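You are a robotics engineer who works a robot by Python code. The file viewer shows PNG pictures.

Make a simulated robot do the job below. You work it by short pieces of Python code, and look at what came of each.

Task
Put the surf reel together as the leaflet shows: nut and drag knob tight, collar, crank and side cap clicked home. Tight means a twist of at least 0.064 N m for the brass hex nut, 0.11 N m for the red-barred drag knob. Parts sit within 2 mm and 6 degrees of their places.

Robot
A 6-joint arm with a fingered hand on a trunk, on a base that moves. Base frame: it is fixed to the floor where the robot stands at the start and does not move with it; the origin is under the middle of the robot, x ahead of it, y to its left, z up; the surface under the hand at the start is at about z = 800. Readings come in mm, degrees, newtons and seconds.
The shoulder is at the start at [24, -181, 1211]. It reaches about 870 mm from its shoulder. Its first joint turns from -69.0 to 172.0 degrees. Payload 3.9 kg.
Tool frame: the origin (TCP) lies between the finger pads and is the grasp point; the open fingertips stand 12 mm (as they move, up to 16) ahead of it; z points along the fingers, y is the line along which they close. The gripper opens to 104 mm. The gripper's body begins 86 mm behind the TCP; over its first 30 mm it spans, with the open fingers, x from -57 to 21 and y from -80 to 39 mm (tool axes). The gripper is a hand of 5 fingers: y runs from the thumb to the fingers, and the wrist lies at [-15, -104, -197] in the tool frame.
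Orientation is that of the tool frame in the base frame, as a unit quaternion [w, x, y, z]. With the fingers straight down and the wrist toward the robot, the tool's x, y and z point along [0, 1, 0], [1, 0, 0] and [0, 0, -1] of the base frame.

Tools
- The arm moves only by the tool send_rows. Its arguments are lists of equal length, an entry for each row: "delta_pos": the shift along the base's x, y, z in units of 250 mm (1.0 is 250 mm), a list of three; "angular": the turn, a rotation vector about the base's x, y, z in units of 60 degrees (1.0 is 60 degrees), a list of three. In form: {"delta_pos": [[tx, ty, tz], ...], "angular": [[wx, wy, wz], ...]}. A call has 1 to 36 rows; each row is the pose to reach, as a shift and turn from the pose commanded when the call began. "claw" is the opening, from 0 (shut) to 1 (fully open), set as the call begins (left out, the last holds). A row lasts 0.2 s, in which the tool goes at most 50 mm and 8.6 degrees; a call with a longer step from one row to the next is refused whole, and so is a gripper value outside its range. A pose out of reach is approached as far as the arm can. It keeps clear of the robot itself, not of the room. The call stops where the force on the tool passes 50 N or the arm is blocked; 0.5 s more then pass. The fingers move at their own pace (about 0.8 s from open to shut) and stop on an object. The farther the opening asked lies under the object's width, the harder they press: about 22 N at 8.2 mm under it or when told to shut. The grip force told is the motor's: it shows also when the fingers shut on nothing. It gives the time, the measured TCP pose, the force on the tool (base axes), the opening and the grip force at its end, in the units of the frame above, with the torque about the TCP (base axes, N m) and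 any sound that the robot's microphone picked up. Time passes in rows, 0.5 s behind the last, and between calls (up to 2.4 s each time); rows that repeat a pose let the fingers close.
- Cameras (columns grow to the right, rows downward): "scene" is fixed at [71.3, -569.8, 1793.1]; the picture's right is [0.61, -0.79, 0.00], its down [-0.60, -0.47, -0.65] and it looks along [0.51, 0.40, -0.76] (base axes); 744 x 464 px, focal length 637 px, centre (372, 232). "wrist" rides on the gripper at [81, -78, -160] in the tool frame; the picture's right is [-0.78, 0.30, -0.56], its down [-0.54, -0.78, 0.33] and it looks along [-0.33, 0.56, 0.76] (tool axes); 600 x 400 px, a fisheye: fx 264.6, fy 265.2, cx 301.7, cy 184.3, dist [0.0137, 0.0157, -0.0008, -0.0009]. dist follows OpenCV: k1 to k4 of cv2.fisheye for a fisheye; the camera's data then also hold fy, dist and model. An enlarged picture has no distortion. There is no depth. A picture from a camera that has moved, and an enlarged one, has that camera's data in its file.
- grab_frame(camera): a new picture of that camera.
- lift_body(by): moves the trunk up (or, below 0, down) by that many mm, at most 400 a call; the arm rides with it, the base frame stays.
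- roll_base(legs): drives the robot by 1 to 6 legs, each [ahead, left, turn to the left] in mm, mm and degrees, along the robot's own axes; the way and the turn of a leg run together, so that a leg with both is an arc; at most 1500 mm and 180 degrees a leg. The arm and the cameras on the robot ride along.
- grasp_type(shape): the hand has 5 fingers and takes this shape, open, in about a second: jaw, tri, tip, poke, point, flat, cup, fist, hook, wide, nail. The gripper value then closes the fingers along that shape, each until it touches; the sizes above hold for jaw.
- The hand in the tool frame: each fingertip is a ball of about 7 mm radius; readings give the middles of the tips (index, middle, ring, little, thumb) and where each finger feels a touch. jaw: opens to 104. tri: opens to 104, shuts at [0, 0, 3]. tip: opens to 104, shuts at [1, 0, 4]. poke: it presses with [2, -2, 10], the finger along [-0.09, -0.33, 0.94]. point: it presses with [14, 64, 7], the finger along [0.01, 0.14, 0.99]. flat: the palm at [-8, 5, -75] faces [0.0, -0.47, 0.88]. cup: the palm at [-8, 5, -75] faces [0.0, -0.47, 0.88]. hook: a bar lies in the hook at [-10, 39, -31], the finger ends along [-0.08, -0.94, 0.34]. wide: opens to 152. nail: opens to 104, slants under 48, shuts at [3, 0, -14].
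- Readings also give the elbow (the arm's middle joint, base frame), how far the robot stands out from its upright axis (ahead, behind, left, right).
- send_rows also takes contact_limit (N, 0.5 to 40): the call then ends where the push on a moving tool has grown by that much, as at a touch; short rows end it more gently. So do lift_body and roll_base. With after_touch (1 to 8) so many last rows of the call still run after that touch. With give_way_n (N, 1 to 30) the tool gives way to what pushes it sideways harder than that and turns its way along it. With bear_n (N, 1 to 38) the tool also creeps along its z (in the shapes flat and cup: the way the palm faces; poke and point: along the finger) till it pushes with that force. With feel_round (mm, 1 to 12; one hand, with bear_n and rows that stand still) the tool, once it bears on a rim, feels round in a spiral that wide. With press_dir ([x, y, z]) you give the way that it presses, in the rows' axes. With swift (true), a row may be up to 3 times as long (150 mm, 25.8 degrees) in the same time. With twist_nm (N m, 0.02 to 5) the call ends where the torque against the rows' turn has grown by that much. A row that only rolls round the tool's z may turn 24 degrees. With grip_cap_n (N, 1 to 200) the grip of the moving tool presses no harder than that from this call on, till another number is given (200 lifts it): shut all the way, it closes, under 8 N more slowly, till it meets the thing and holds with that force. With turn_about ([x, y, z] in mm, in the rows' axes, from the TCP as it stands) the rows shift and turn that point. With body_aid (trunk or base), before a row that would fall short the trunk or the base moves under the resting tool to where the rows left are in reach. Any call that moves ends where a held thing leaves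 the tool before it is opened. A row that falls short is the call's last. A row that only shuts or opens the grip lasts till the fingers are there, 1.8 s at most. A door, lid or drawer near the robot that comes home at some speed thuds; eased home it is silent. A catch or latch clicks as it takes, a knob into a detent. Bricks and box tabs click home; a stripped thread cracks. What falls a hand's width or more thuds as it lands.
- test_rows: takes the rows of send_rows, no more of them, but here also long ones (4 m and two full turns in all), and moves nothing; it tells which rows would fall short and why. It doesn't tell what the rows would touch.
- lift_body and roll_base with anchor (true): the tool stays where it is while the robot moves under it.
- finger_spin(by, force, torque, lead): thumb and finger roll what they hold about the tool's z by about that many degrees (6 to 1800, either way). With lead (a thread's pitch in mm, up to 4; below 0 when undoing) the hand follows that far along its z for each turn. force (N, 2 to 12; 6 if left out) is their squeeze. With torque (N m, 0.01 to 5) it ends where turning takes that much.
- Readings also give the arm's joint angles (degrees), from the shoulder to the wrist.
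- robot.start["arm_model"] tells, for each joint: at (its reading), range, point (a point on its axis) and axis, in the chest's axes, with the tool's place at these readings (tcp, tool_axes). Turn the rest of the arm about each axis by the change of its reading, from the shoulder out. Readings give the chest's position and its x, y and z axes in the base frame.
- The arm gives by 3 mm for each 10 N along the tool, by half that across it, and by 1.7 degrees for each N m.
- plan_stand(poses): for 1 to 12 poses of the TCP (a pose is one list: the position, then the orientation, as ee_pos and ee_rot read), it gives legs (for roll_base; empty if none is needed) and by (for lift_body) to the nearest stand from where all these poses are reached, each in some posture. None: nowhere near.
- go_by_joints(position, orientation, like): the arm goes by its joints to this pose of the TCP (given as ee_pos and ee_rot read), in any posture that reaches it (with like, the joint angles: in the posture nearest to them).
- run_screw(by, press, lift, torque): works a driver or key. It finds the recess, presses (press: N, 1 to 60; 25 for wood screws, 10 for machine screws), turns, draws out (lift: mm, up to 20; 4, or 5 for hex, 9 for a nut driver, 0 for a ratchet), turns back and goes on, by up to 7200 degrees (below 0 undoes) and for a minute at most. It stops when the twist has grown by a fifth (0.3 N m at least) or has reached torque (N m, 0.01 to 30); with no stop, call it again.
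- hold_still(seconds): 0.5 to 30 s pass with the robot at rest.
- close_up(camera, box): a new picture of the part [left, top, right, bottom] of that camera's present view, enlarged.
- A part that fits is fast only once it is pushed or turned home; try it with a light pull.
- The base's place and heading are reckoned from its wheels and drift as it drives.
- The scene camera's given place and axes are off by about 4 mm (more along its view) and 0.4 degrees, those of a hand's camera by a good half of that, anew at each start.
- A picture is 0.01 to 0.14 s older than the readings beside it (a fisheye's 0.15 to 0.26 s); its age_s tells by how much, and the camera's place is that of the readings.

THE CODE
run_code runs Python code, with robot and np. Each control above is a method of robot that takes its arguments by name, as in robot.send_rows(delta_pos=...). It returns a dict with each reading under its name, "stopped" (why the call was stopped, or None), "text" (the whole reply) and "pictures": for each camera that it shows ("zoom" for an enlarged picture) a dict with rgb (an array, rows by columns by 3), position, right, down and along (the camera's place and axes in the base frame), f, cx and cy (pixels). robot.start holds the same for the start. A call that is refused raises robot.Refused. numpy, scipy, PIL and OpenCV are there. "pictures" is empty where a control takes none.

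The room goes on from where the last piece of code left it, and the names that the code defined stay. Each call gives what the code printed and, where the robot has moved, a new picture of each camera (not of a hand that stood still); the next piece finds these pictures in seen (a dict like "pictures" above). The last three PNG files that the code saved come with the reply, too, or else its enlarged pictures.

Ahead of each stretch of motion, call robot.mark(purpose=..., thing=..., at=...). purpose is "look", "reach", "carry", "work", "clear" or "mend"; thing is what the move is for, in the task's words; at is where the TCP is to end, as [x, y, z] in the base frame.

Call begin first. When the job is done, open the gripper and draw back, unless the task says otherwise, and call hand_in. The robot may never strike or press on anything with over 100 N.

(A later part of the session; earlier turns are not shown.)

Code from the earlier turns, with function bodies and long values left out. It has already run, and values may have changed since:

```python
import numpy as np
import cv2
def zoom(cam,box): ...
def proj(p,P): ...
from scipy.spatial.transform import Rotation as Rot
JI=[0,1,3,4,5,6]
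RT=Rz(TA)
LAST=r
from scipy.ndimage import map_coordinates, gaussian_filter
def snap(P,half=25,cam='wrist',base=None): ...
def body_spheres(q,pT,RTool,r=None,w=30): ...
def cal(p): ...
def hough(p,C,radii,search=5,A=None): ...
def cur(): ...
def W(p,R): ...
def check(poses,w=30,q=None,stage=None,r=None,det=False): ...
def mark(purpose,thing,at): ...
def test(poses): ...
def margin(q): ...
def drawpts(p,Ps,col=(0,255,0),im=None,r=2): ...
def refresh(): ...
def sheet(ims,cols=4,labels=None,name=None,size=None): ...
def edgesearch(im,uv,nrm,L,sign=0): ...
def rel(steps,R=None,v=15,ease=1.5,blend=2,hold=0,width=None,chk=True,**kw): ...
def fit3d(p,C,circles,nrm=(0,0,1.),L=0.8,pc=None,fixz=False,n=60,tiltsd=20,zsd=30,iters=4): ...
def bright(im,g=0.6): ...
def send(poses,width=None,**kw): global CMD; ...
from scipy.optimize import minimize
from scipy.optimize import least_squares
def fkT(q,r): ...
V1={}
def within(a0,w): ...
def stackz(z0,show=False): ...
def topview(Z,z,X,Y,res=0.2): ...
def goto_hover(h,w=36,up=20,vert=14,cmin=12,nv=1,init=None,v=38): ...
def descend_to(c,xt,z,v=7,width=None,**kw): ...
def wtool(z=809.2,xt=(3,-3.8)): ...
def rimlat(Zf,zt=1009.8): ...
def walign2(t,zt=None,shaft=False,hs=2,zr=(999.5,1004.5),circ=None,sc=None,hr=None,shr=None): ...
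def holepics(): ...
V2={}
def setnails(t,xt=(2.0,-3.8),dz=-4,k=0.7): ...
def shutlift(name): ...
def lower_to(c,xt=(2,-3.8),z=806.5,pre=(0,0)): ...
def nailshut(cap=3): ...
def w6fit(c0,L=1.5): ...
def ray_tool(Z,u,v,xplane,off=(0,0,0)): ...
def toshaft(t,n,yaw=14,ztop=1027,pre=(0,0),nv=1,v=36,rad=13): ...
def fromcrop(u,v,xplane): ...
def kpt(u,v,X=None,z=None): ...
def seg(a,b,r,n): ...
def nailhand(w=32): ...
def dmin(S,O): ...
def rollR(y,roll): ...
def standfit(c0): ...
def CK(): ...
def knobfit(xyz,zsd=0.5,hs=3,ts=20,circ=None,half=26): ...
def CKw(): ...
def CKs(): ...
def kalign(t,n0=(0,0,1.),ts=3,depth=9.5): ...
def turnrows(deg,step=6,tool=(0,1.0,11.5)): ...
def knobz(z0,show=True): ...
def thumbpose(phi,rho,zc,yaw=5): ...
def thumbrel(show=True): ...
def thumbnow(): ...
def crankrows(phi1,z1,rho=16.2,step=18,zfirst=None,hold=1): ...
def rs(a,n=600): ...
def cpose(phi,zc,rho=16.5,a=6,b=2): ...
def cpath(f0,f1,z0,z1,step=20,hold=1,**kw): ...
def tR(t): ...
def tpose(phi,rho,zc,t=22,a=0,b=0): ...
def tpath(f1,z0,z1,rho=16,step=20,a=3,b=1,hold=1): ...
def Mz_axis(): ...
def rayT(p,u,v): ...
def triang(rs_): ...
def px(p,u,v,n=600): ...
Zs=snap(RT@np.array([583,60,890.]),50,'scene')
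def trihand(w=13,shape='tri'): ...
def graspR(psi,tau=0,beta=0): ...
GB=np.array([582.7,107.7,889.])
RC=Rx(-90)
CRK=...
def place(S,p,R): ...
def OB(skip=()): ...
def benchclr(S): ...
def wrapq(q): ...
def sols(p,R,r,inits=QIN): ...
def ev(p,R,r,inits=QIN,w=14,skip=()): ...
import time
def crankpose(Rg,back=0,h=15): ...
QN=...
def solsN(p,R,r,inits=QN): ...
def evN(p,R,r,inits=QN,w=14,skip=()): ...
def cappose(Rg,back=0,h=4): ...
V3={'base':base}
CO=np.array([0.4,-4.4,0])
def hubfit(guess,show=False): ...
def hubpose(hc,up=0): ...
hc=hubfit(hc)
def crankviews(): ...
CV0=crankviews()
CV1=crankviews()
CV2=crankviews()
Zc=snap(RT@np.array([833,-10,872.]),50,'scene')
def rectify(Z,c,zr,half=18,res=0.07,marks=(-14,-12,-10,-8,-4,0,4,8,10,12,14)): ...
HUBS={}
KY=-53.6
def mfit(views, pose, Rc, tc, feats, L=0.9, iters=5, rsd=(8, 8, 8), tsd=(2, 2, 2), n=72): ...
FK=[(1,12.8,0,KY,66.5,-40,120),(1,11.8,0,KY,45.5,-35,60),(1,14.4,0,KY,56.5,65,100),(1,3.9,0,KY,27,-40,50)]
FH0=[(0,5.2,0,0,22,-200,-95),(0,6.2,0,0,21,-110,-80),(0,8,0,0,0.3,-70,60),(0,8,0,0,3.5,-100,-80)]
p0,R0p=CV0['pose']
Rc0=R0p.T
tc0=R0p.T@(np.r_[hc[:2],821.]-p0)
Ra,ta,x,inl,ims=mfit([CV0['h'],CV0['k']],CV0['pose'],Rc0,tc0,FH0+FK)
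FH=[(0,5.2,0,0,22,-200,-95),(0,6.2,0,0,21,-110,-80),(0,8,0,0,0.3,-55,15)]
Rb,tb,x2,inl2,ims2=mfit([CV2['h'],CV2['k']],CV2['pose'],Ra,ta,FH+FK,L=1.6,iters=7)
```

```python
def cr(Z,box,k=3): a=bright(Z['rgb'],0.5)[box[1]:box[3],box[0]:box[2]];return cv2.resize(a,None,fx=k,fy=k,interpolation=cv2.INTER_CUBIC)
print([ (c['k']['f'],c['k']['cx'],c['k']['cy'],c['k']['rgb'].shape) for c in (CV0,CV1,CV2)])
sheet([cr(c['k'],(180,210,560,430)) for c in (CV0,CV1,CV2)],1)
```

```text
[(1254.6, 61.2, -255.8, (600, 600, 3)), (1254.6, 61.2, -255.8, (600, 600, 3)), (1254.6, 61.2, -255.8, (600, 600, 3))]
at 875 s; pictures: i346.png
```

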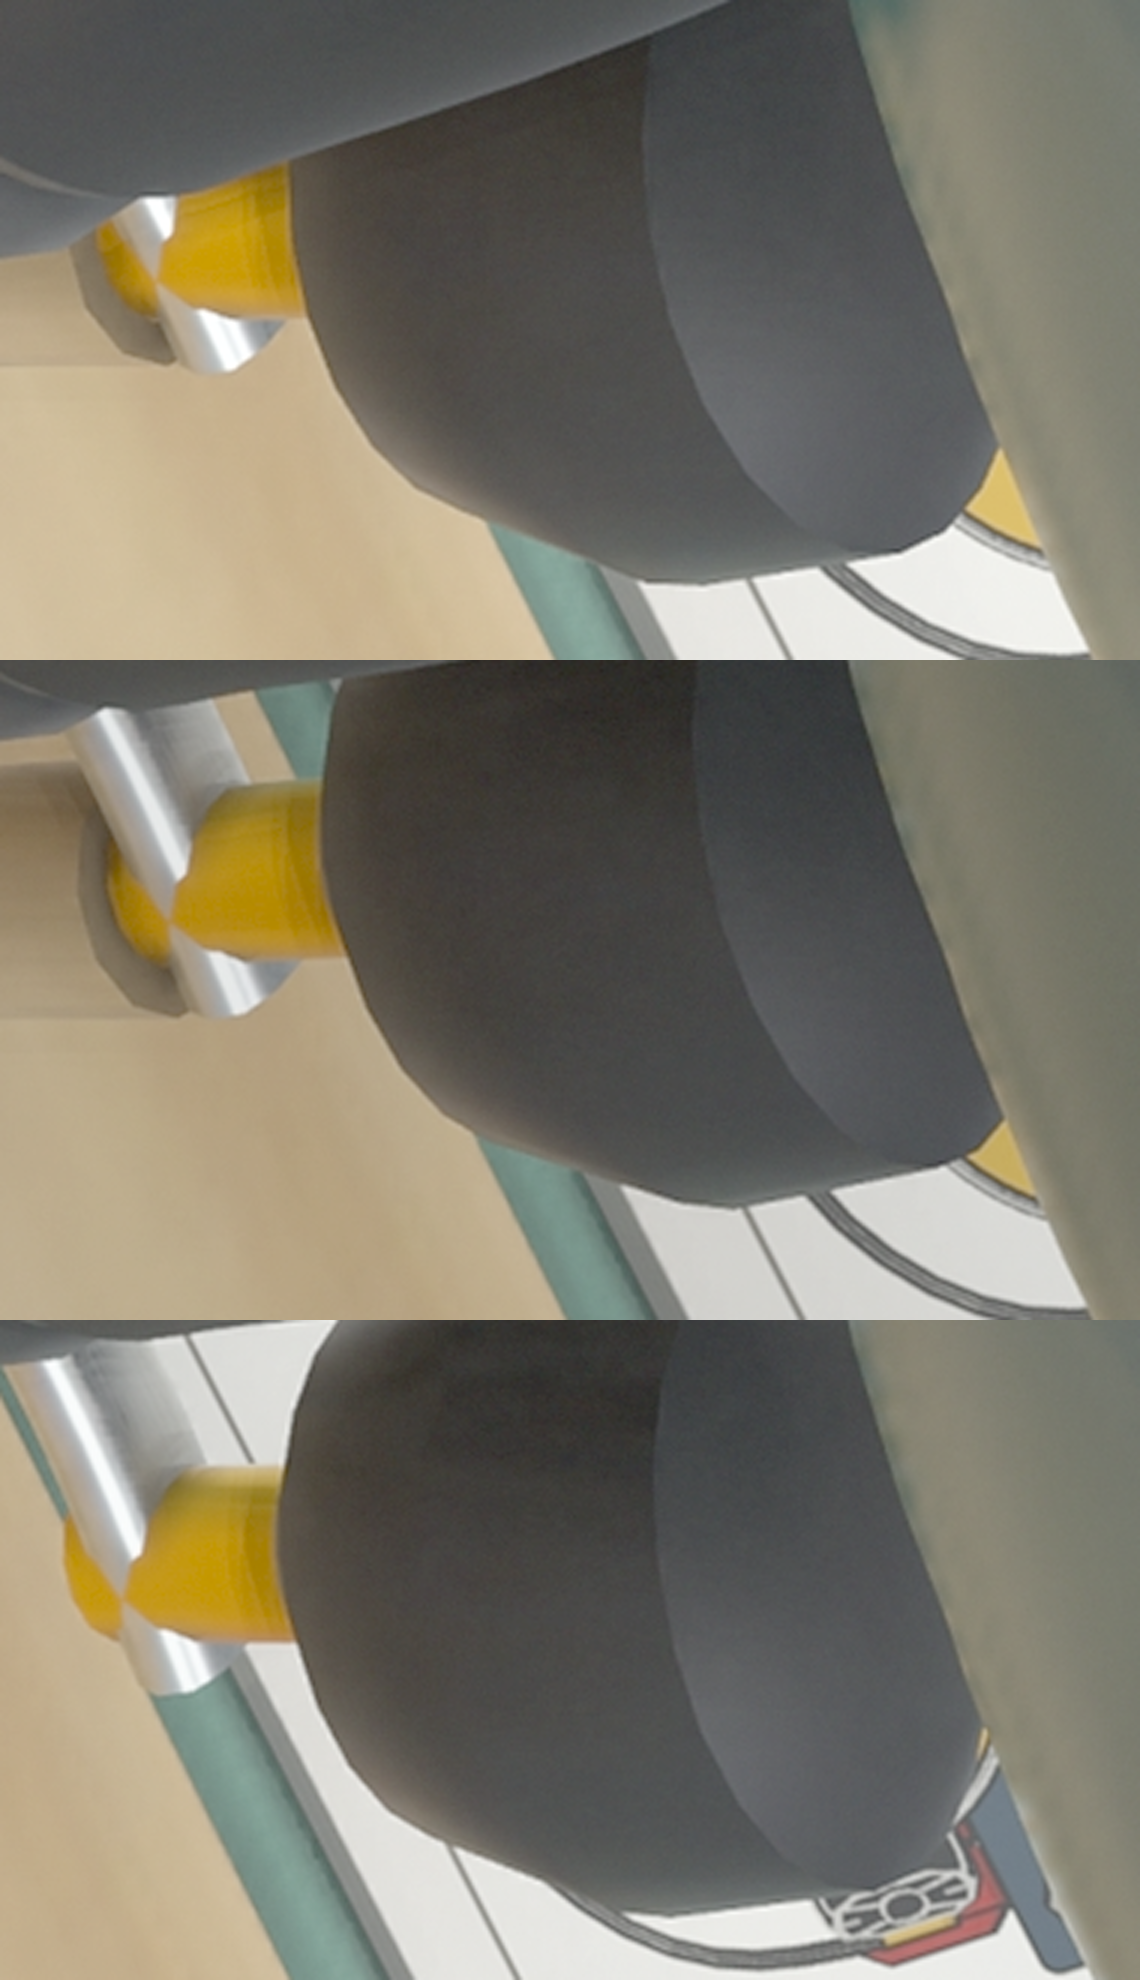

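```python
def mkmodel(views,pose,Rc,tc,feats,L=1.0,n=90):
    p,R=pose;out=[]
    for vi,Z in enumerate(views):
        pc=cal(Z);camT=RT.T@np.array(pc['position']);cam=Rc.T@(R.T@(camT-p)-tc);Ms=[];Ts=[];im=gaussian_filter(Z['rgb'].astype(float)**0.6*9,(0.8,0.8,0))
        toB=lambda M:((M@Rc.T+tc)@R.T+p)@RT.T
        for v,rad,cx,cy,z,lo,hi in feats:
            if v!=vi: continue
            a0=np.degrees(np.arctan2(cam[1]-cy,cam[0]-cx));th=np.radians(a0+np.linspace(lo,hi,max(5,int(n*(hi-lo)/360))))
            M=np.c_[cx+rad*np.cos(th),cy+rad*np.sin(th),np.full(len(th),z)];Tn=np.c_[-np.sin(th),np.cos(th),0*th]
            uv=proj(pc,toB(M));t=proj(pc,toB(M+0.01*Tn))-uv;t/=np.linalg.norm(t,axis=1)[:,None];nn=np.c_[t[:,1],-t[:,0]]
            d,g,ok=edgesearch(im,uv,nn,Z['f']/190*L);med=np.median(d[ok]);ok&=np.abs(d-med)<4.5;tg=uv+nn*d[:,None]
            for k in np.where(ok)[0]:
                o,dd=rayT(Z,*tg[k]);dist=np.linalg.norm(RT.T@toB(M[k:k+1])[0]-o);Ms.append(Rc.T@(R.T@(o+dd*dist-p)-tc));Ts.append(Tn[k])
            print((rad,z),'off px %.1f'%med,ok.sum(),len(ok))
        out.append((np.array(Ms),np.array(Ts)))
    return out
def track(views,pose,Rc,tc,model,x0=np.zeros(6),L=1.0,iters=5,rsd=(8,8,8),tsd=(1.5,1.5,1.0),piv=np.array([0,0,13.])):
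    p,R=pose;x=np.array(x0,float);G=[(cal(Z),M,Tn,gaussian_filter(Z['rgb'].astype(float)**0.6*9,(0.8,0.8,0)),Z) for Z,(M,Tn) in zip(views,model)]
    def ps_(x): Rn=Rc@Rot.from_rotvec(np.radians(x[3:])).as_matrix();return Rn,tc+Rc@(piv+x[:3])-Rn@piv
    def pr(x,pc,M): Rn,tn=ps_(x);return proj(pc,((M@Rn.T+tn)@R.T+p)@RT.T)
    for it in range(iters):
        D=[]
        for pc,M,Tn,im,Z in G:
            uv=pr(x,pc,M);t=pr(x,pc,M+0.01*Tn)-uv;t/=np.linalg.norm(t,axis=1)[:,None];nn=np.c_[t[:,1],-t[:,0]];s=Z['f']/190
            d,g,ok=edgesearch(im,uv,nn,max(2.5,s*L/1.4**it));D.append((uv+nn*d[:,None],nn,np.minimum(g/np.median(g),1.0)**.5*ok,ok))
        def f(x):
            e=np.concatenate([((pr(x,g[0],g[1])-d[0])*d[1]).sum(1)*d[2]/1.0 for g,d in zip(G,D)])
            return np.r_[np.sign(e)*np.sqrt(np.log1p(e*e)),x[:3]/tsd,x[3:]/rsd]
        x=least_squares(f,x).x
    ims=[];I=[]
    for g,d in zip(G,D):
        e=np.abs(((pr(x,g[0],g[1])-d[0])*d[1]).sum(1));i_=(e<1.3)&d[3];I.append(i_);o=bright(g[4]['rgb'],0.6).copy()
        for (u,v),i in zip(pr(x,g[0],g[1])-.5,i_): cv2.circle(o,(int(u*16),int(v*16)),18,(0,255,0) if i else (255,0,255),-1,cv2.LINE_AA,4)
        ims.append(o)
    Rn,tn=ps_(x);return np.concatenate(I).mean(),Rn,tn,x,ims
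FK=[(1,12.8,0,KY,66.5,-15,125),(1,11.8,0,KY,45.5,-5,60),(1,14.4,0,KY,56.5,68,92),(1,3.9,0,KY,27,-15,35),(1,3.9,0,KY,35,75,100)]
CM=mkmodel([CV0['h'],CV0['k']],CV0['pose'],Rc0,tc0,[(0,5.2,0,0,22,-200,-95),(0,8,0,0,0.3,-55,15)]+FK,L=1.3)
def crankfit(CV,inits,show=True):
    rs_=sorted([track([CV['h'],CV['k']],CV['pose'],Rc0,tc0,CM,x0=x0) for x0 in inits],key=lambda r:-r[0])
    for r in rs_[:3]: print('inl %.2f'%r[0],r[3].round(2))
    if show: sheet(rs_[0][4],2)
    return rs_[0]
best=crankfit(CV2,[[0.8,0.8,0,a,b,c] for a in (0,2.5) for b in (1,3) for c in (-2,0)])
```

```text
(5.2, 22) off px 1.1 26 26
(8, 0.3) off px 4.4 17 17
(12.8, 66.5) off px -1.1 19 35
(11.8, 45.5) off px 4.9 16 16
(14.4, 56.5) off px 7.5 6 6
(3.9, 27) off px 0.0 9 12
(3.9, 35) off px 6.7 6 6
inl 1.00 [ 1.52  0.71  0.24  2.93  2.79 -2.45]
inl 1.00 [ 1.53  0.71  0.24  2.93  2.8  -2.46]
inl 1.00 [ 1.53  0.71  0.24  2.94  2.8  -2.45]
at 875 s; pictures: i347.png
```

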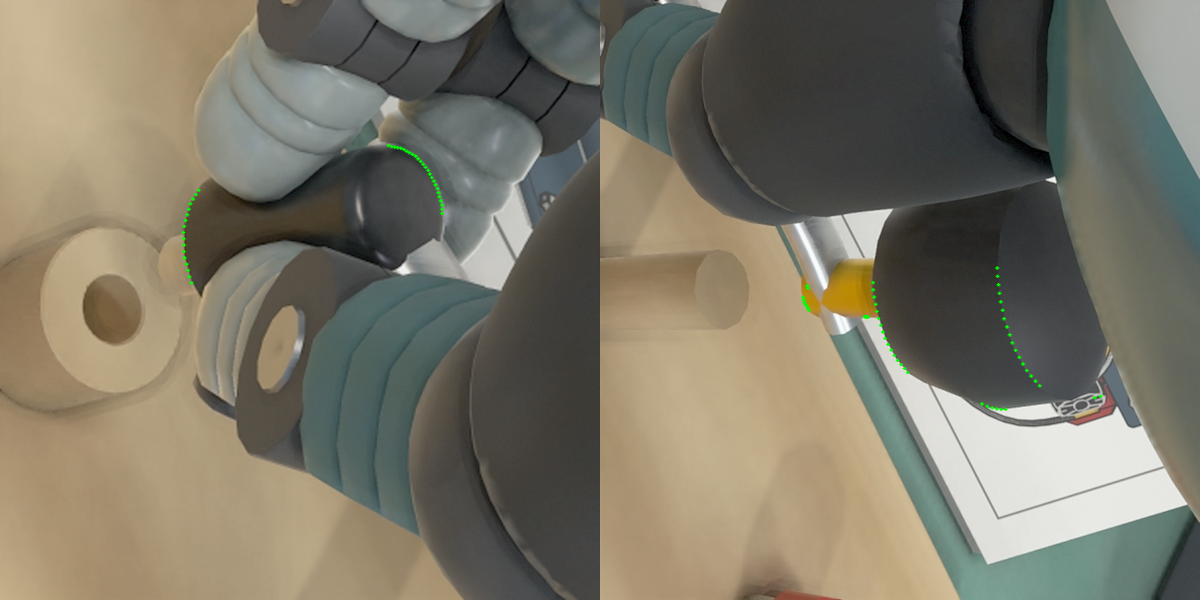

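```python
_,Rc,tc,xc,_=best
p,R=CV2['pose']
for Lp in (9,10,11,12,13):
    th=np.linspace(0,2*np.pi,36);M=np.c_[2.8*np.cos(th),2.8*np.sin(th),np.full(36,-Lp)];uv=proj(cal(CV2['h']),((M@Rc.T+tc)@R.T+p)@RT.T);print(Lp,uv[:,0].min().round(1),uv[:,1].min().round(1),uv[:,1].max().round(1))
LP=11
CRALL=np.vstack([CRK,[[0,0,17,6.5],[0,0,4,8],[0,0,-4,3],[0,0,-9,3],[0,KY,56.5,15],[0,KY,62,13]]])
def crankS(): return place(CRALL,tc-CO,Rc)
GBK=GB+[-1,-3,1.5]
def goldpose(gap,boss=None,cam=False):
    Rt=RC@Rc.T;b=GBK if boss is None else boss
    return W(b+[0,gap+LP,0]-Rt@(tc-(0 if cam else CO)),Rt)
def jplan(qa,qb,E,nv=2,cmin=22,w=14,init=None,n=16,maxfev=900,obs=None,endfree=1):
    O=np.vstack(list((obs or OB()).values()));qa=np.array(qa,float);qb=np.array(qb,float)
    from scipy.interpolate import CubicSpline
    def curve(v,n):
        K=np.array([qa+(qb-qa)*i/(nv+1) for i in range(nv+2)]);K[1:-1,JI]+=v.reshape(nv,6)
        return CubicSpline(np.linspace(0,1,nv+2),K,bc_type='natural')(np.linspace(0,1,n))
    def cost(v,det=False):
        Q=curve(v,n);J=0;pen=0;pp=None;cs=[];ms=[]
        for k,q in enumerate(Q):
            p,R=fkT(q,LAST);S=np.vstack([body_spheres(q,p,R,w=w),place(E,p,R)])
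            c=min((np.linalg.norm(S[:,None,:3]-O[None,:,:3],axis=2)-S[:,None,3]-O[None,:,3]).min(),benchclr(S));m=margin(q);cs.append(c);ms.append(m)
            if k: J+=np.linalg.norm(p-pp)+1.5*np.degrees(Rot.from_matrix(R@RR_.T).magnitude())+0.5*np.linalg.norm(q-Q[k-1])
            pp=p;RR_=R
            if 0<k<n-endfree: pen+=6*max(0,cmin-c)+20*max(0,7-m)+10*max(0,22-abs(q[5]))
        return (J,pen,np.round(cs),np.round(ms)) if det else J+pen
    v0=np.zeros(nv*6) if init is None else np.array(init,float).ravel()
    sim=np.vstack([v0]+[v0+np.eye(len(v0))[i]*(5 if i%6<3 else 12) for i in range(len(v0))])
    v=minimize(cost,v0,method='Nelder-Mead',options=dict(initial_simplex=sim,maxfev=maxfev,xatol=0.5,fatol=1,adaptive=True)).x
    print(v.reshape(nv,6).round(1).tolist(),cost(v,True));jplan.v=v
    return curve(v,200)
pre=goldpose(16);qn=np.array(LAST['joint angles']);qpre=solsN(*pre,LAST,QN[1:2])[0];print(pre[0],qpre.round(),margin(qpre),evN(*pre,LAST,QN[1:2])[:3],evN(*goldpose(-11),LAST,QN[1:2]))
OBS=OB();OBS['holder']=np.array(seg((833,-40,810),(833,-40,844),6,7)+[[833,13,815,10],[833,-110,820,14]])
t0=time.time();Q=jplan(qn,qpre,crankS(),obs=OBS,cmin=24);print(time.time()-t0)
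for q in Q[::20].tolist()+[Q[-1]]: pp,RR_=fkT(np.array(q),LAST);print(pp.round(),RR_[:,2].round(2),np.round(q))
```

```text
9 164.5 232.8 290.0
10 158.3 234.6 291.5
11 152.2 236.3 293.1
12 146.2 238.0 294.6
13 140.2 239.8 296.2
[578.98268287 148.09702913 892.14974313] [ 21.  -2.   0.  44. -69. -96.  -5.] 7.669467882274525 (np.float64(7.669467882274525), np.float64(33.895411236348394), ('rod', 50)) (np.float64(8.884452381023573), np.float64(41.39651008508088), 'bench', array([ 16.62352598,  -0.4748612 ,   0.        ,  50.79468634,
       -67.90694548, -95.93736959,  -7.99389217]))
[[17.3, -0.1, 3.6, 0.1, -23.7, -1.9], [7.4, -6.3, 6.7, -17.0, -5.5, 1.9]] (np.float64(550.728047489214), np.float64(0.007994314603877228), array([15., 26., 39., 40., 31., 24., 24., 36., 52., 48., 34., 31., 27.,
       24., 24., 19.]), array([54., 57., 54., 48., 40., 35., 32., 32., 29., 24., 19., 16., 13.,
       11.,  9.,  8.]))
10.844524621963501
[829.  14. 868.] [ 0.09 -0.03 -1.  ] [  5.  51.   0.  62.  53. -36.  -8.]
[812.  43. 872.] [-0.04 -0.17 -0.99] [ 14.  46.   0.  61.  43. -53.  -8.]
[795.  65. 885.] [-0.12 -0.32 -0.94] [ 21.  41.   0.  60.  31. -67.  -9.]
[777.  81. 899.] [-0.16 -0.48 -0.86] [ 27.  35.   0.  59.  18. -78.  -9.]
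[760.  95. 903.] [-0.12 -0.63 -0.76] [ 28.  28.   0.  59.   1. -83.  -8.]
[738. 111. 900.] [-0.02 -0.77 -0.64] [ 27.  20.   0.  59. -18. -83.  -7.]
[711. 130. 896.] [ 0.09 -0.87 -0.49] [ 25.  13.   0.  58. -36. -82.  -5.]
[678. 146. 893.] [ 0.17 -0.93 -0.34] [ 22.   7.   0.  56. -50. -82.  -4.]
[644. 152. 890.] [ 0.19 -0.96 -0.2 ] [ 21.   3.   0.  52. -59. -85.  -4.]
[611. 151. 889.] [ 0.17 -0.98 -0.06] [ 21.   0.   0.  48. -65. -90.  -5.]
[579. 148. 892.] [ 0.13 -0.99  0.07] [ 21.  -2.   0.  44. -69. -96.  -5.]
at 875 s; pictures: none, as the robot has not moved
```

```python
LP=10
def qrows(Q,n,hold=1,e=0.3):
    P_=[fkT(q,LAST) for q in Q];d=[np.linalg.norm(b[0]-a[0])/5+np.degrees(Rot.from_matrix(b[1]@a[1].T).magnitude())+0.3*np.abs(qb-qa).max() for a,b,qa,qb in zip(P_[:-1],P_[1:],Q[:-1],Q[1:])]
    S=np.r_[0,np.cumsum(d)];S/=S[-1];t=np.linspace(0,1,n*20+1);vel=np.sin(np.pi/2*np.minimum(1,np.minimum(t,1-t)/e));u=np.cumsum(vel);u=(u/u[-1])[20::20]
    p,R=cur();dp=p-P_[0][0];dr=Rot.from_matrix(R@P_[0][1].T).as_rotvec();out=[]
    for s in u:
        q=np.array([np.interp(s,S,Q[:,k]) for k in range(7)]);pp,RR_=fkT(q,LAST);out.append((pp+dp*(1-s),Rot.from_rotvec(dr*(1-s)).as_matrix()@RR_))
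    return out+[out[-1]]*hold
ps=qrows(Q,23);print(test(ps));print(check(ps,w=14))
mark('carry','crank',goldpose(-LP)[0])
if 'short' not in test(ps):
    r=send(ps)
    CV3=crankviews();best=crankfit(CV3,[xc+[0,0,0,a,b,c] for a,b,c in ((0,0,0),(2,0,0),(-2,0,0),(0,2,0),(0,0,2),(0,0,-2))])
```

```text
every row is in reach
check: rows 24 margin 8 clearance 24 ('rod', 50) step 9 q [ 21.  -2.   0.  44. -69. -96.  -5.]
(np.float64(7.6685980446232), np.float64(24.374061645825734), np.float64(9.315023387053913))
t 880.9 stop: None | T [575.4 149.6 890.4] yaw 4.6 tilt [  7.7 -56.6] F [-0.2 -0.4 -0.2] M [0.0, 0.02, -0.02] w 1.5 g 13.6 idx [10.  10.1  4.9] thb [ 4.6 -5.1  2. ]
    touch : [[6.2, 8.1, 5.1], [-6.2, 6.5, 6.2], None, None, [2.1, 0.2, 3.0]]
    joints allow a turn about the tool's z of : [50.0, -60.0]
    meas-CMD [-4.7 -2.  -1.5] meas-target [-3.6  1.5 -1.7]
inl 0.74 [ 2.36  1.05  0.19  0.19  1.57 -2.72]
inl 0.71 [ 1.61  0.9   1.21  0.58  3.02 -6.23]
inl 0.70 [ 1.25  1.73  1.63  2.63  6.05 -4.87]
at 881 s; pictures: scene, wrist, i348.png
```

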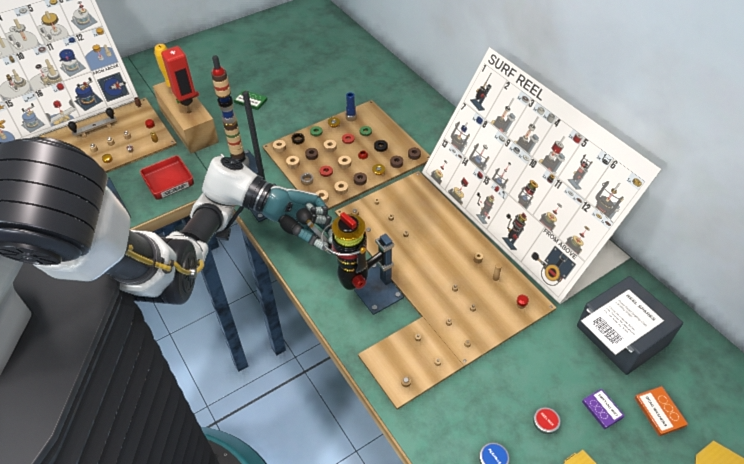

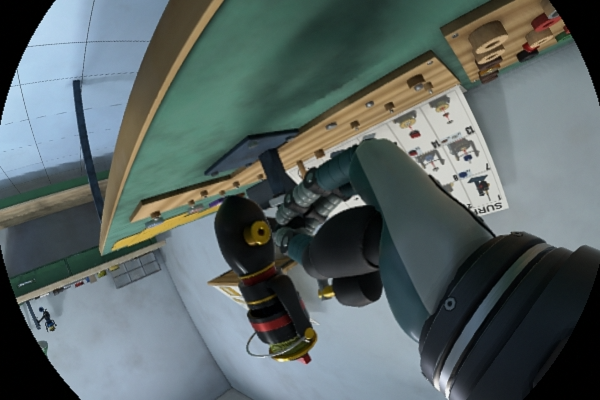

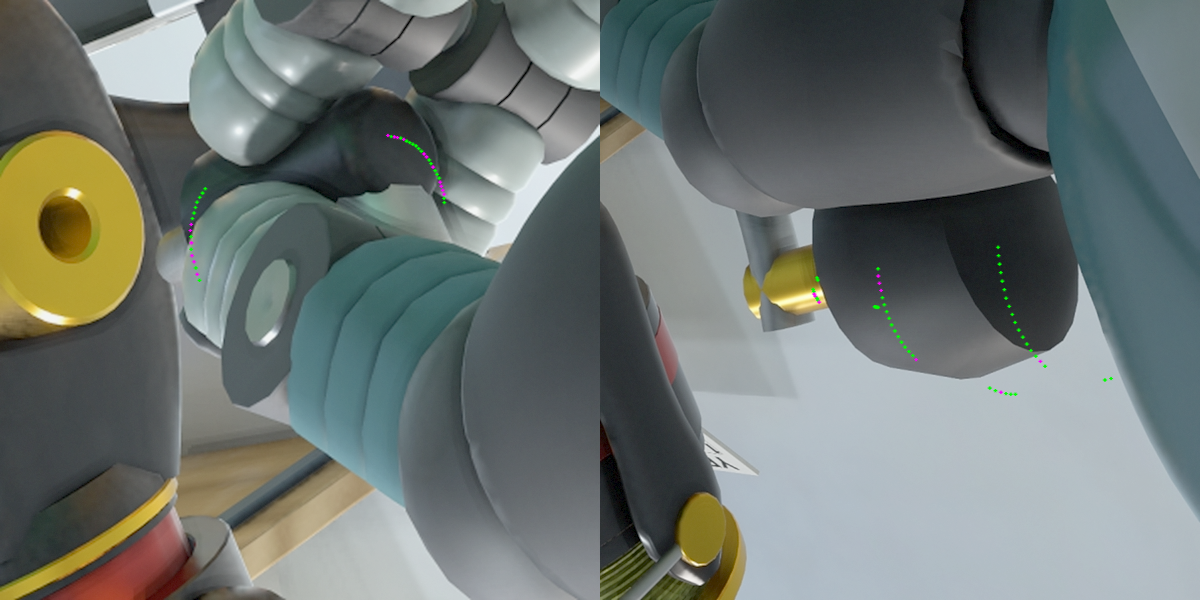

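```python
print(LAST['text'][:900])
# rough pose from hand-picked points, then edge tracking
def toB(M,Rn,tn,pose): p,R=pose;return ((np.atleast_2d(M)@Rn.T+tn)@R.T+p)@RT.T
def bp(Z,uv,M,Rn,tn,pose):
    p,R=pose;o,dd=rayT(Z,*uv);dist=np.linalg.norm(RT.T@toB(M,Rn,tn,pose)[0]-o);return Rn.T@(R.T@(o+dd*dist-p)-tn)
sheet([cr(CV2['h'],(140,120,460,320)),cr(CV3['h'],(140,80,460,300)),cr(CV2['k'],(180,200,520,420)),cr(CV3['k'],(130,180,490,400))],2)
```

```text
time: 880.9
ee_pos: [592.7, -46.9, 890.4]
ee_rot: [-0.254, -0.358, -0.58, 0.686]
force: [-0.3, -0.3, -0.2]
torque: [0.0, 0.02, -0.02]
gripper_width: 1.5
grasp_force: 13.6
shape: tri
fingertips: [[10.0, 10.1, 4.9], [-9.8, 6.9, 2.5], [-26.0, -3.7, -64.8], [-36.1, -4.4, -71.6], [4.6, -5.1, 2.0]]
touch: [[6.2, 8.1, 5.1], [-6.2, 6.5, 6.2], -, -, [2.1, 0.2, 3.0]]
joint angles: [20.5, -2.6, 0.0, 45.2, -69.5, -96.5, -5.9]
elbow: [311.3, 22.8, 1057.4]
joints allow a turn about the tool's z of: [50.0, -60.0]
trunk travel left (down, up): [-457.0, 0.0]
robot x, y, heading: [89.1, 75.0, 33.1]
stands out: [494.0, 307.0, 284.0, 402.0]
chest position: [67.5, 59.1, 1352.9]
chest axes: [[0.8407, 0.5416, -0.0009], [-0.5416, 0.8407, 0.002], [0.0018, -0.0012, 1.0]]
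at 881 s; pictures: i349.png
```

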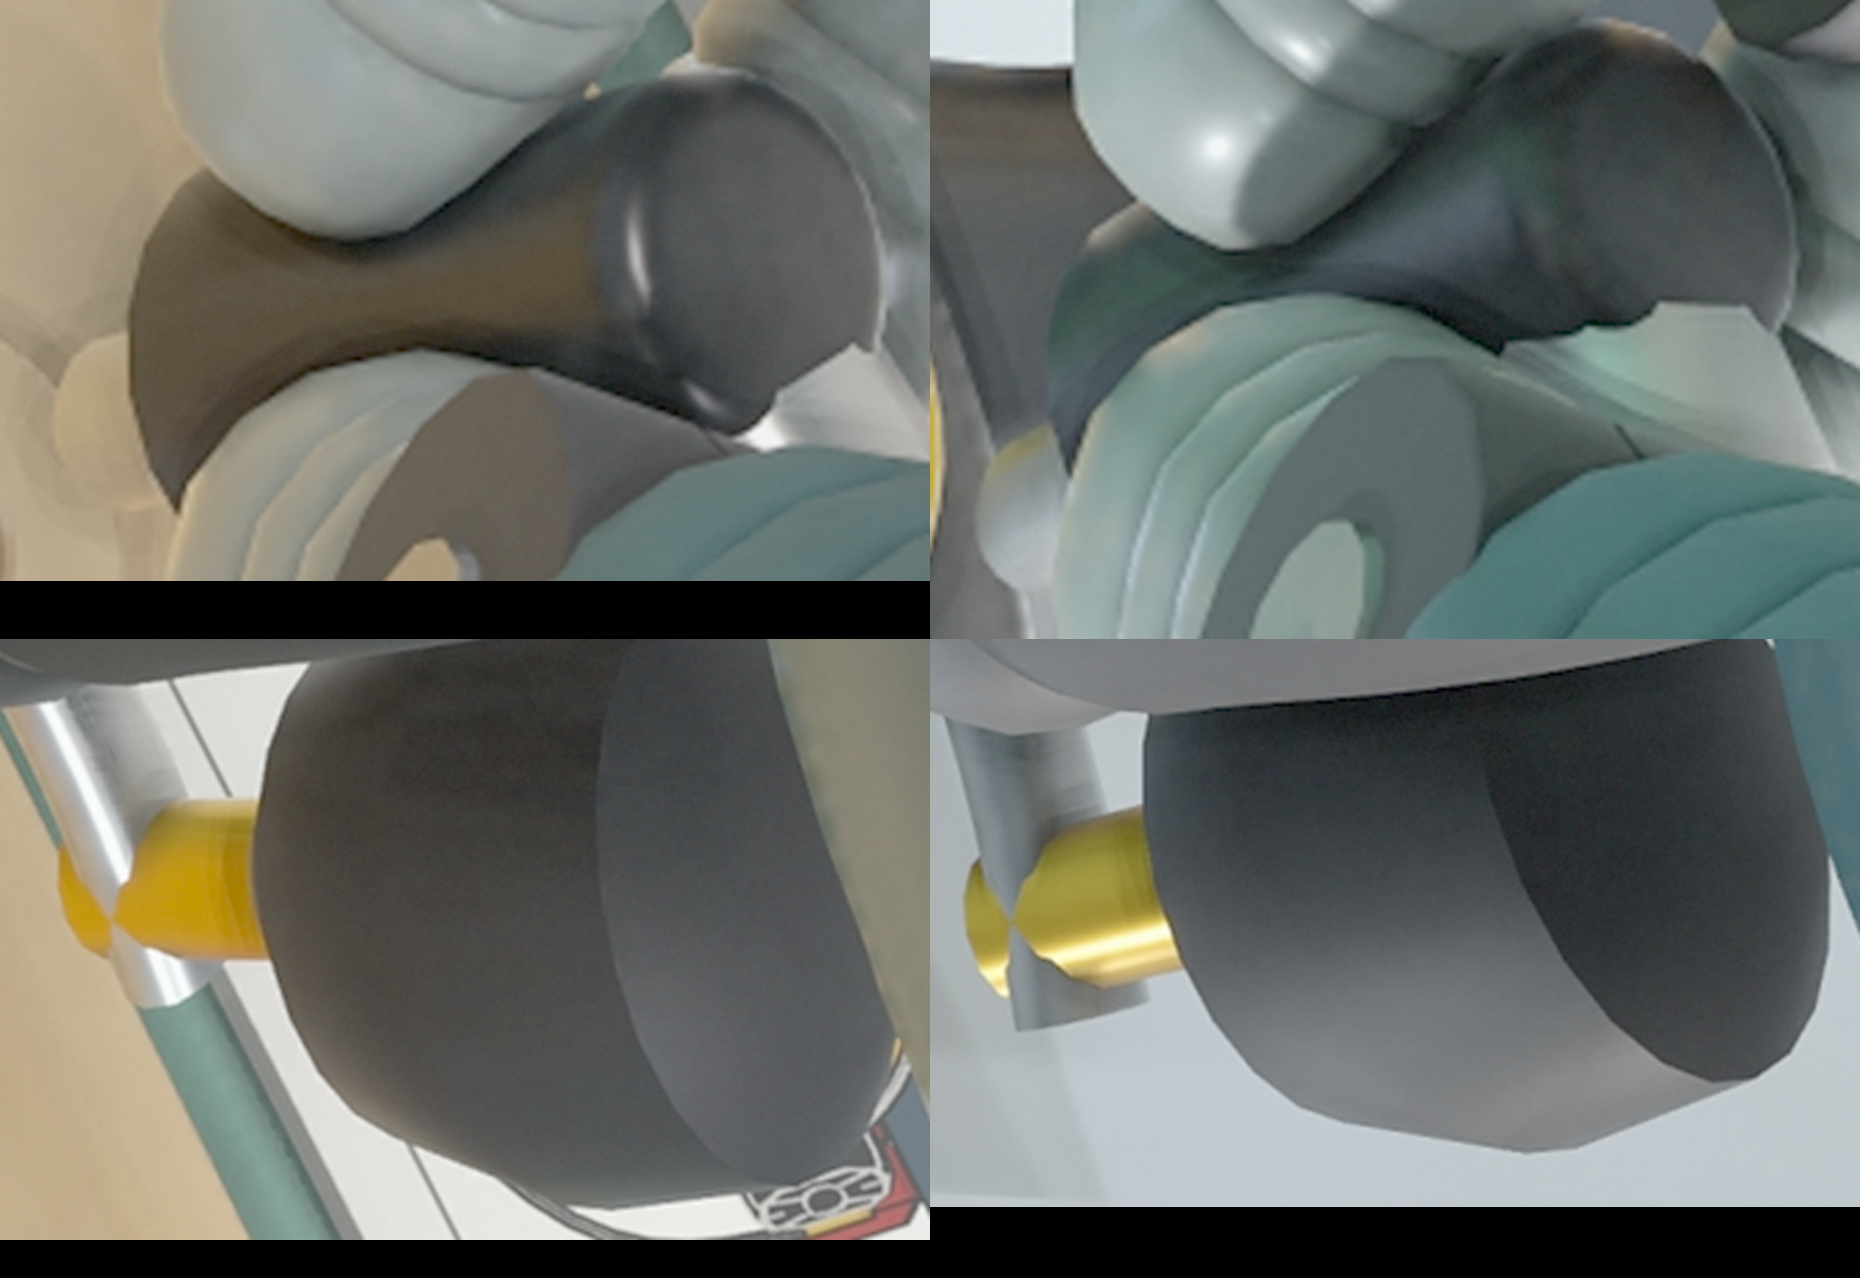

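```python
pm=mkmodel([CV2['h']],CV2['pose'],Rc,tc,[(0,2.8,0,0,-10,-75,60)],L=0.5)
CM2=[(np.vstack([CM[0][0],pm[0][0]]),np.vstack([CM[0][1],pm[0][1]])),CM[1]]
PP=[('h',(159,265),(157,256),[-2.8,0,-10]),('h',(436,239),(420,185),[3,-4,22]),('h',(380,145),(375,88),[0,6,21]),('k',(221,301.7),(161.7,289),[-3.9,KY,30.5]),('k',(403,408),(364,378.6),[-8,KY-12,56.5]),('k',(233,334),(163.7,331),[-3.5,KY-5,28])]
Ms=[bp(CV2[k],a,np.array(M,float),Rc,tc,CV2['pose']) for k,a,b,M in PP]
piv=np.array([0,0,13.])
def pose_x(x): Rn=Rc0@Rot.from_rotvec(np.radians(x[3:])).as_matrix();return Rn,tc0+Rc0@(piv+x[:3])-Rn@piv
def f(x):
    Rn,tn=pose_x(x);return np.r_[np.concatenate([proj(cal(CV3[k]),toB(M,Rn,tn,CV3['pose']))[0]-b for (k,a,b,_),M in zip(PP,Ms)])/3,(x[:3]-xc[:3])/[3,3,1]]
x3=least_squares(f,xc).x;print(x3.round(2),f(x3).round(1))
CM=CM2
best=crankfit(CV3,[x3+[0,0,0,a,b,c] for a,b,c in ((0,0,0),(1,0,0),(-1,0,0),(0,1.5,0),(0,-1.5,0),(0,0,1),(0,0,-1))])
```

```text
(2.8, -10) off px 0.1 32 33
[  1.52   4.82   1.77  -6.3    6.42 -23.52] [-2.4 -1.8  0.1  2.1  1.4 -0.3  2.   0.5 -4.9 -2.4  4.5  2.4 -0.   1.4
  1.5]
inl 0.79 [  4.68   3.81  -1.27  -4.82  11.38 -26.91]
inl 0.78 [  2.92   4.27   0.86  -5.57   6.43 -22.01]
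inl 0.75 [  3.35   4.2    0.38  -5.7    6.44 -24.92]
at 881 s; pictures: i350.png
```

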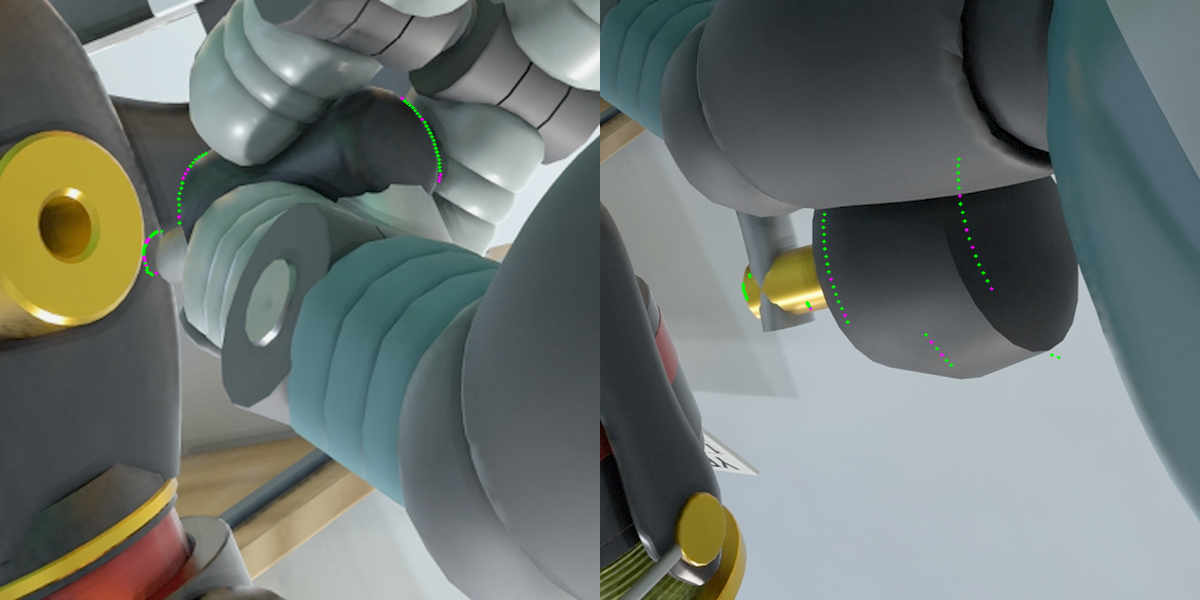

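```python
FH3=[(0,5.2,0,0,22,-205,-110),(0,8,0,0,0.3,-65,-5),(0,2.8,0,0,-10,-75,75)]
FK3=[(1,12.8,0,KY,66.5,0,185),(1,11.8,0,KY,45.5,-10,62),(1,14.4,0,KY,56.5,68,92),(1,3.9,0,KY,27,-30,50),(1,3.9,0,KY,35.5,80,95)]
def cfit(CV,Rn,tn,tries=((0,0,0),(0,0,2),(0,0,-2),(2,0,0),(-2,0,0),(0,2,0),(0,-2,0)),feats=None):
    out=[]
    for a in tries:
        R2=Rn@Rot.from_rotvec(np.radians(a)).as_matrix();t2=tn+Rn@piv-R2@piv
        o=mfit([CV['h'],CV['k']],CV['pose'],R2,t2,feats or FH3+FK3,L=1.0,iters=6,tsd=(1.2,1.2,1.2));out.append(o)
    out.sort(key=lambda o:-sum(o[3]))
    for o in out[:3]:
        Rw=CV['pose'][1]@o[0];print('inl',[float(i) for i in o[3]],'world err rotvec',Rot.from_matrix(Rw@RC.T).as_rotvec(degrees=True).round(1),'neck in tool',(o[1]+o[0]@piv-CO).round(1))
    return out[0]
o=cfit(CV3,*pose_x(x3));Rc3,tc3=o[0],o[1]
Zc=snap(RT@np.array([580,160,925.]),60,'scene')
p,R=cur();pts=toB(np.vstack([np.c_[12.8*np.cos(np.arange(0,6.28,.3)),KY+12.8*np.sin(np.arange(0,6.28,.3)),np.full(21,66.5)],np.c_[11.8*np.cos(np.arange(0,6.28,.3)),KY+11.8*np.sin(np.arange(0,6.28,.3)),np.full(21,45.5)]]),Rc3,tc3-CO,(p+[1,3,0],R))
sheet(o[4]+[bright(drawpts(Zc,pts,r=1),0.6)],2)
```

```text
inl [0.84, 0.95] world err rotvec [ -9.3 -23.5  -2.6] neck in tool [1.6 6.9 4.8]
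inl [0.92, 0.85] world err rotvec [ -8.  -26.9  -3.9] neck in tool [2.  5.3 1.8]
inl [0.95, 0.79] world err rotvec [ -8.6 -24.2  -3.9] neck in tool [0.8 7.4 5.6]
at 881 s; pictures: i351.png
```

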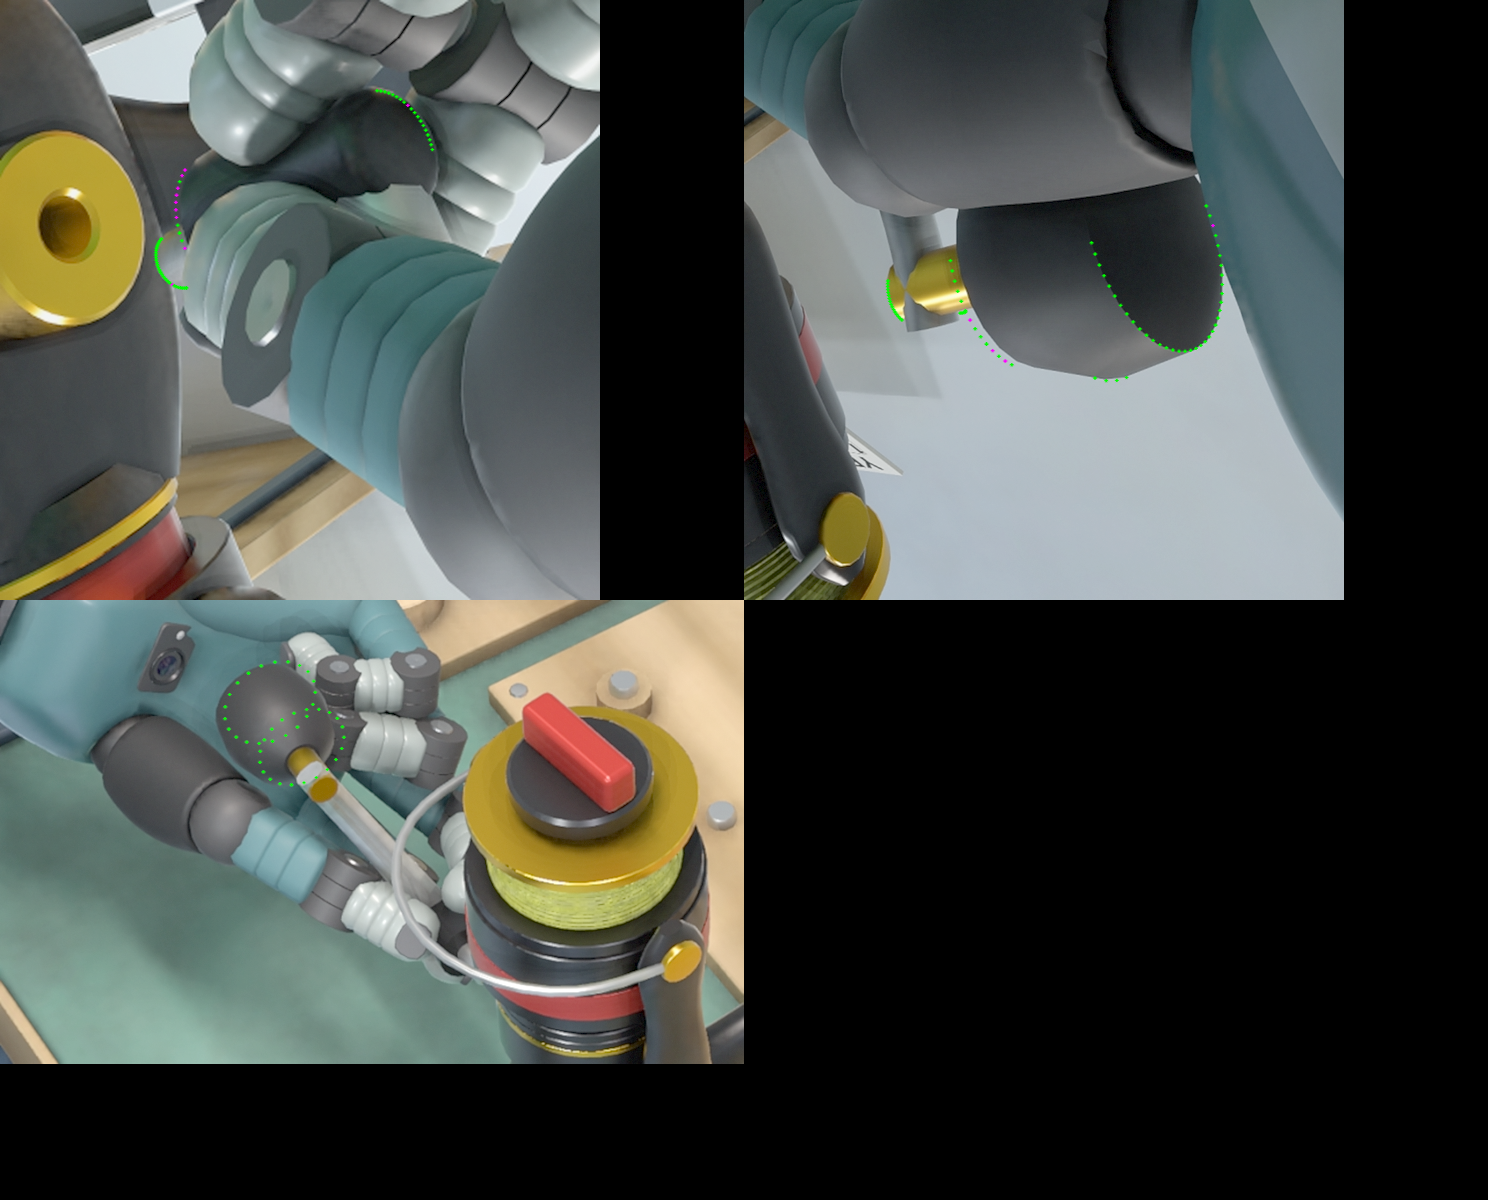

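```python
def bossfit(guess,ny,half=18,rad=10,mask=None,show=True):
    base=refresh();Z=snap(RT@guess,half,base=base);A=RT@np.array([[1,0,0],[0,0,1],[0,-1,0.]]).T
    C0=hough2(Z,guess,[rad-0.7,3.6],7)
    cs=[(9.3,0)+((mask,) if mask else ()),(3.6,0)+((mask,) if mask else ())]
    c,n,inl,o=fit3d(Z,RT@C0,cs,nrm=RT@np.array([0,ny,0.]),L=0.5,n=90,tiltsd=0.5,iters=4)
    bossfit.im=o;bossfit.Z=Z;return RT.T@c,RT.T@n,inl
def hough2(Z,C,radii,search):
    pc=cal(Z);im=gaussian_filter(Z['rgb'].astype(float),(1.5,1.5,0));g=np.sqrt((np.gradient(im,axis=0)**2+np.gradient(im,axis=1)**2).sum(2));th=np.linspace(0,2*np.pi,40,endpoint=False)
    M=np.vstack([np.c_[r*np.cos(th),0*th,r*np.sin(th)] for r in radii]);bst=(0,None)
    for dx in np.arange(-search,search,0.25):
        for dz in np.arange(-search,search,0.25):
            uv=proj(pc,(M+C+[dx,0,dz])@RT.T)-.5;s=np.sqrt(map_coordinates(g,[uv[:,1],uv[:,0]],order=1)).sum()
            if s>bst[0]: bst=(s,C+[dx,0,dz])
    return bst[1]
gb,n_,inl=bossfit(GBK+[-3,0,2],1);print('boss cam',gb.round(2),n_.round(3),inl)
p,R=cur();print('expected cam',(GBK+R@CO).round(1),'pin tip cam',(p+R@(tc3+Rc3@[0,0,-LP])).round(1))
Rc,tc=Rc3,tc3
for gap in (16,8,3,0,-5,-10):
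    a=evN(*goldpose(gap),LAST,QN[1:2]);print(gap,'m %.0f c %.0f'%a[:2],a[2],a[3].round())
print('now',evN(p,R,LAST,QN[1:2]))
Zr=zoom('scene',[190,80,330,230])
sheet([bright(bossfit.im,0.7),bright(Zr['rgb'],0.7)],2)
```

```text
boss cam [569.42 113.59 886.  ] [0.004 1.    0.027] 0.7111111111111111
expected cam [578.  104.4 892.9] pin tip cam [575.3 120.1 893.1]
16 m 9 c 32 ('rod', 50) [  19.   -0.    0.   63.  -48. -100.  -31.]
8 m 10 c 39 ('rod', 50) [  18.    1.    0.   65.  -47. -100.  -32.]
3 m 10 c 42 ('rotor', 24) [  17.    1.    0.   66.  -47. -100.  -32.]
0 m 11 c 39 ('rotor', 24) [  16.    1.    0.   67.  -47. -100.  -32.]
-5 m 11 c 34 ('rotor', 24) [  16.    2.    0.   68.  -46. -100.  -33.]
-10 m 11 c 30 ('rotor', 24) [  15.    2.    0.   69.  -46. -100.  -33.]
now (np.float64(7.434749905090648), np.float64(37.94182805040056), ('rod', 50), array([ 20.52639513,  -2.19684888,   0.        ,  45.01819966,
       -69.0324917 , -96.15888232,  -5.84780234]))
at 881 s; pictures: i352.png
```

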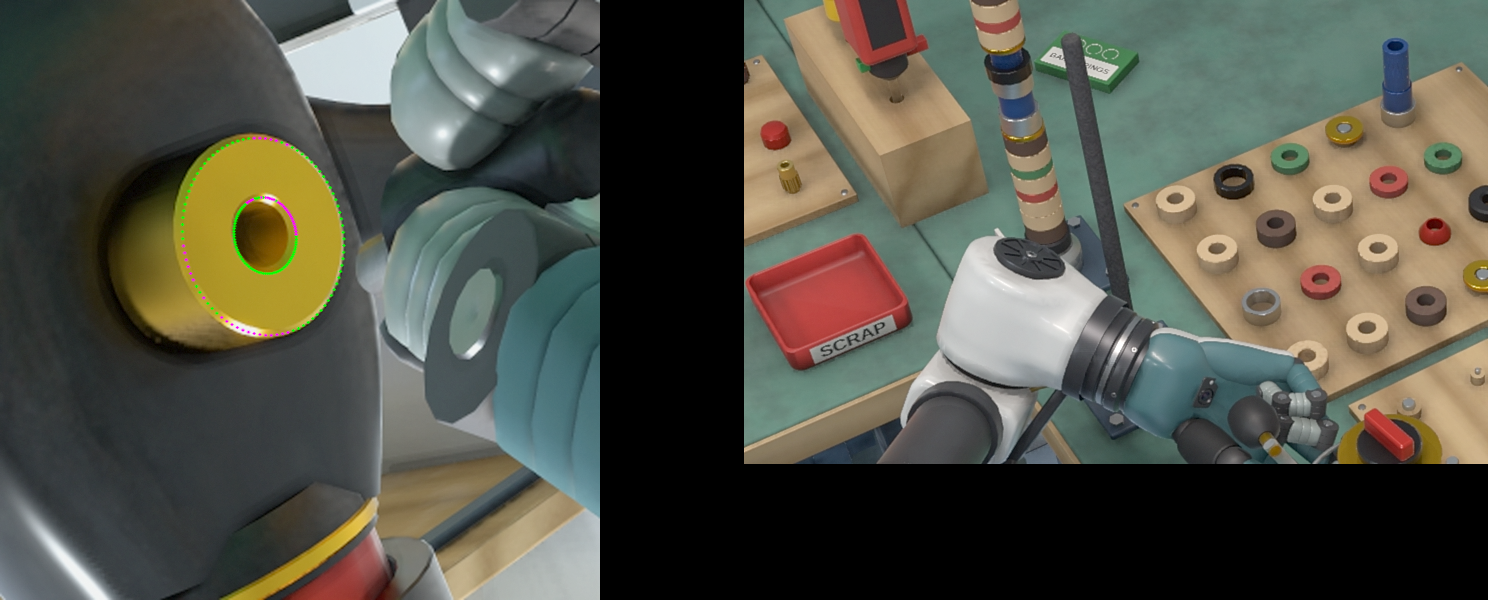

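```python
Z=V2['gold1'];o,d=rayT(Z,*px(Z,304,251));x0=o+d*(889.5-o[2])/d[2]
def circ_scan(Z,C,ny,rs_,dy=0,mask=None):
    pc=cal(Z);im=gaussian_filter(Z['rgb'].astype(float),(0.8,0.8,0));th=np.linspace(0,2*np.pi,120,endpoint=False)
    if mask is not None: th=th[mask(np.degrees(th))]
    V=[]
    for r in rs_:
        uv=proj(pc,(C+np.c_[r*np.cos(th),0*th+dy,r*np.sin(th)])@RT.T)-.5;V.append(np.stack([map_coordinates(im[...,k],[uv[:,1],uv[:,0]],order=1) for k in range(3)],1))
    return np.array(V)
def faceview(Z,C,half=13,res=0.045):
    xs=np.arange(-half,half,res);G=np.stack(np.meshgrid(-xs,xs,indexing='ij'),-1);Pt=np.c_[G[...,1].ravel(),0*G[...,0].ravel(),G[...,0].ravel()]+C
    uv=(proj(cal(Z),Pt@RT.T)-.5).reshape(G.shape).astype(np.float32);im=bright(cv2.remap(Z['rgb'],uv[...,0],uv[...,1],cv2.INTER_CUBIC),0.75).copy();c=len(xs)//2
    for r in (3,4,9,10):
        for a in np.arange(0,360,15): cv2.circle(im,(int(c+r/res*np.cos(np.radians(a))),int(c+r/res*np.sin(np.radians(a)))),1,(0,0,255) if r in (3,9) else (255,0,0),-1)
    return im
o2,d2=rayT(bossfit.Z,*proj(cal(bossfit.Z),RT@gb)[0]);x2=o2+d2*(106-o2[1])/d2[1];print(x0.round(1),x2.round(1),o2.round(),d2.round(3))
os_,ds_=rayT(Zs,460,260);xs_=os_+ds_*(582.74-os_[0])/ds_[0]
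Zk=zoom('wrist',[270,325,330,385])
sheet([faceview(Z,x0),faceview(bossfit.Z,x2),faceview(Zs,xs_),bright(Zk['rgb'],0.6)],2)
```

```text
[580.1 107.  889.5] [574.9 106.  886.8] [442. 290. 867.] [ 0.584 -0.807  0.085]
at 881 s; pictures: i353.png
```

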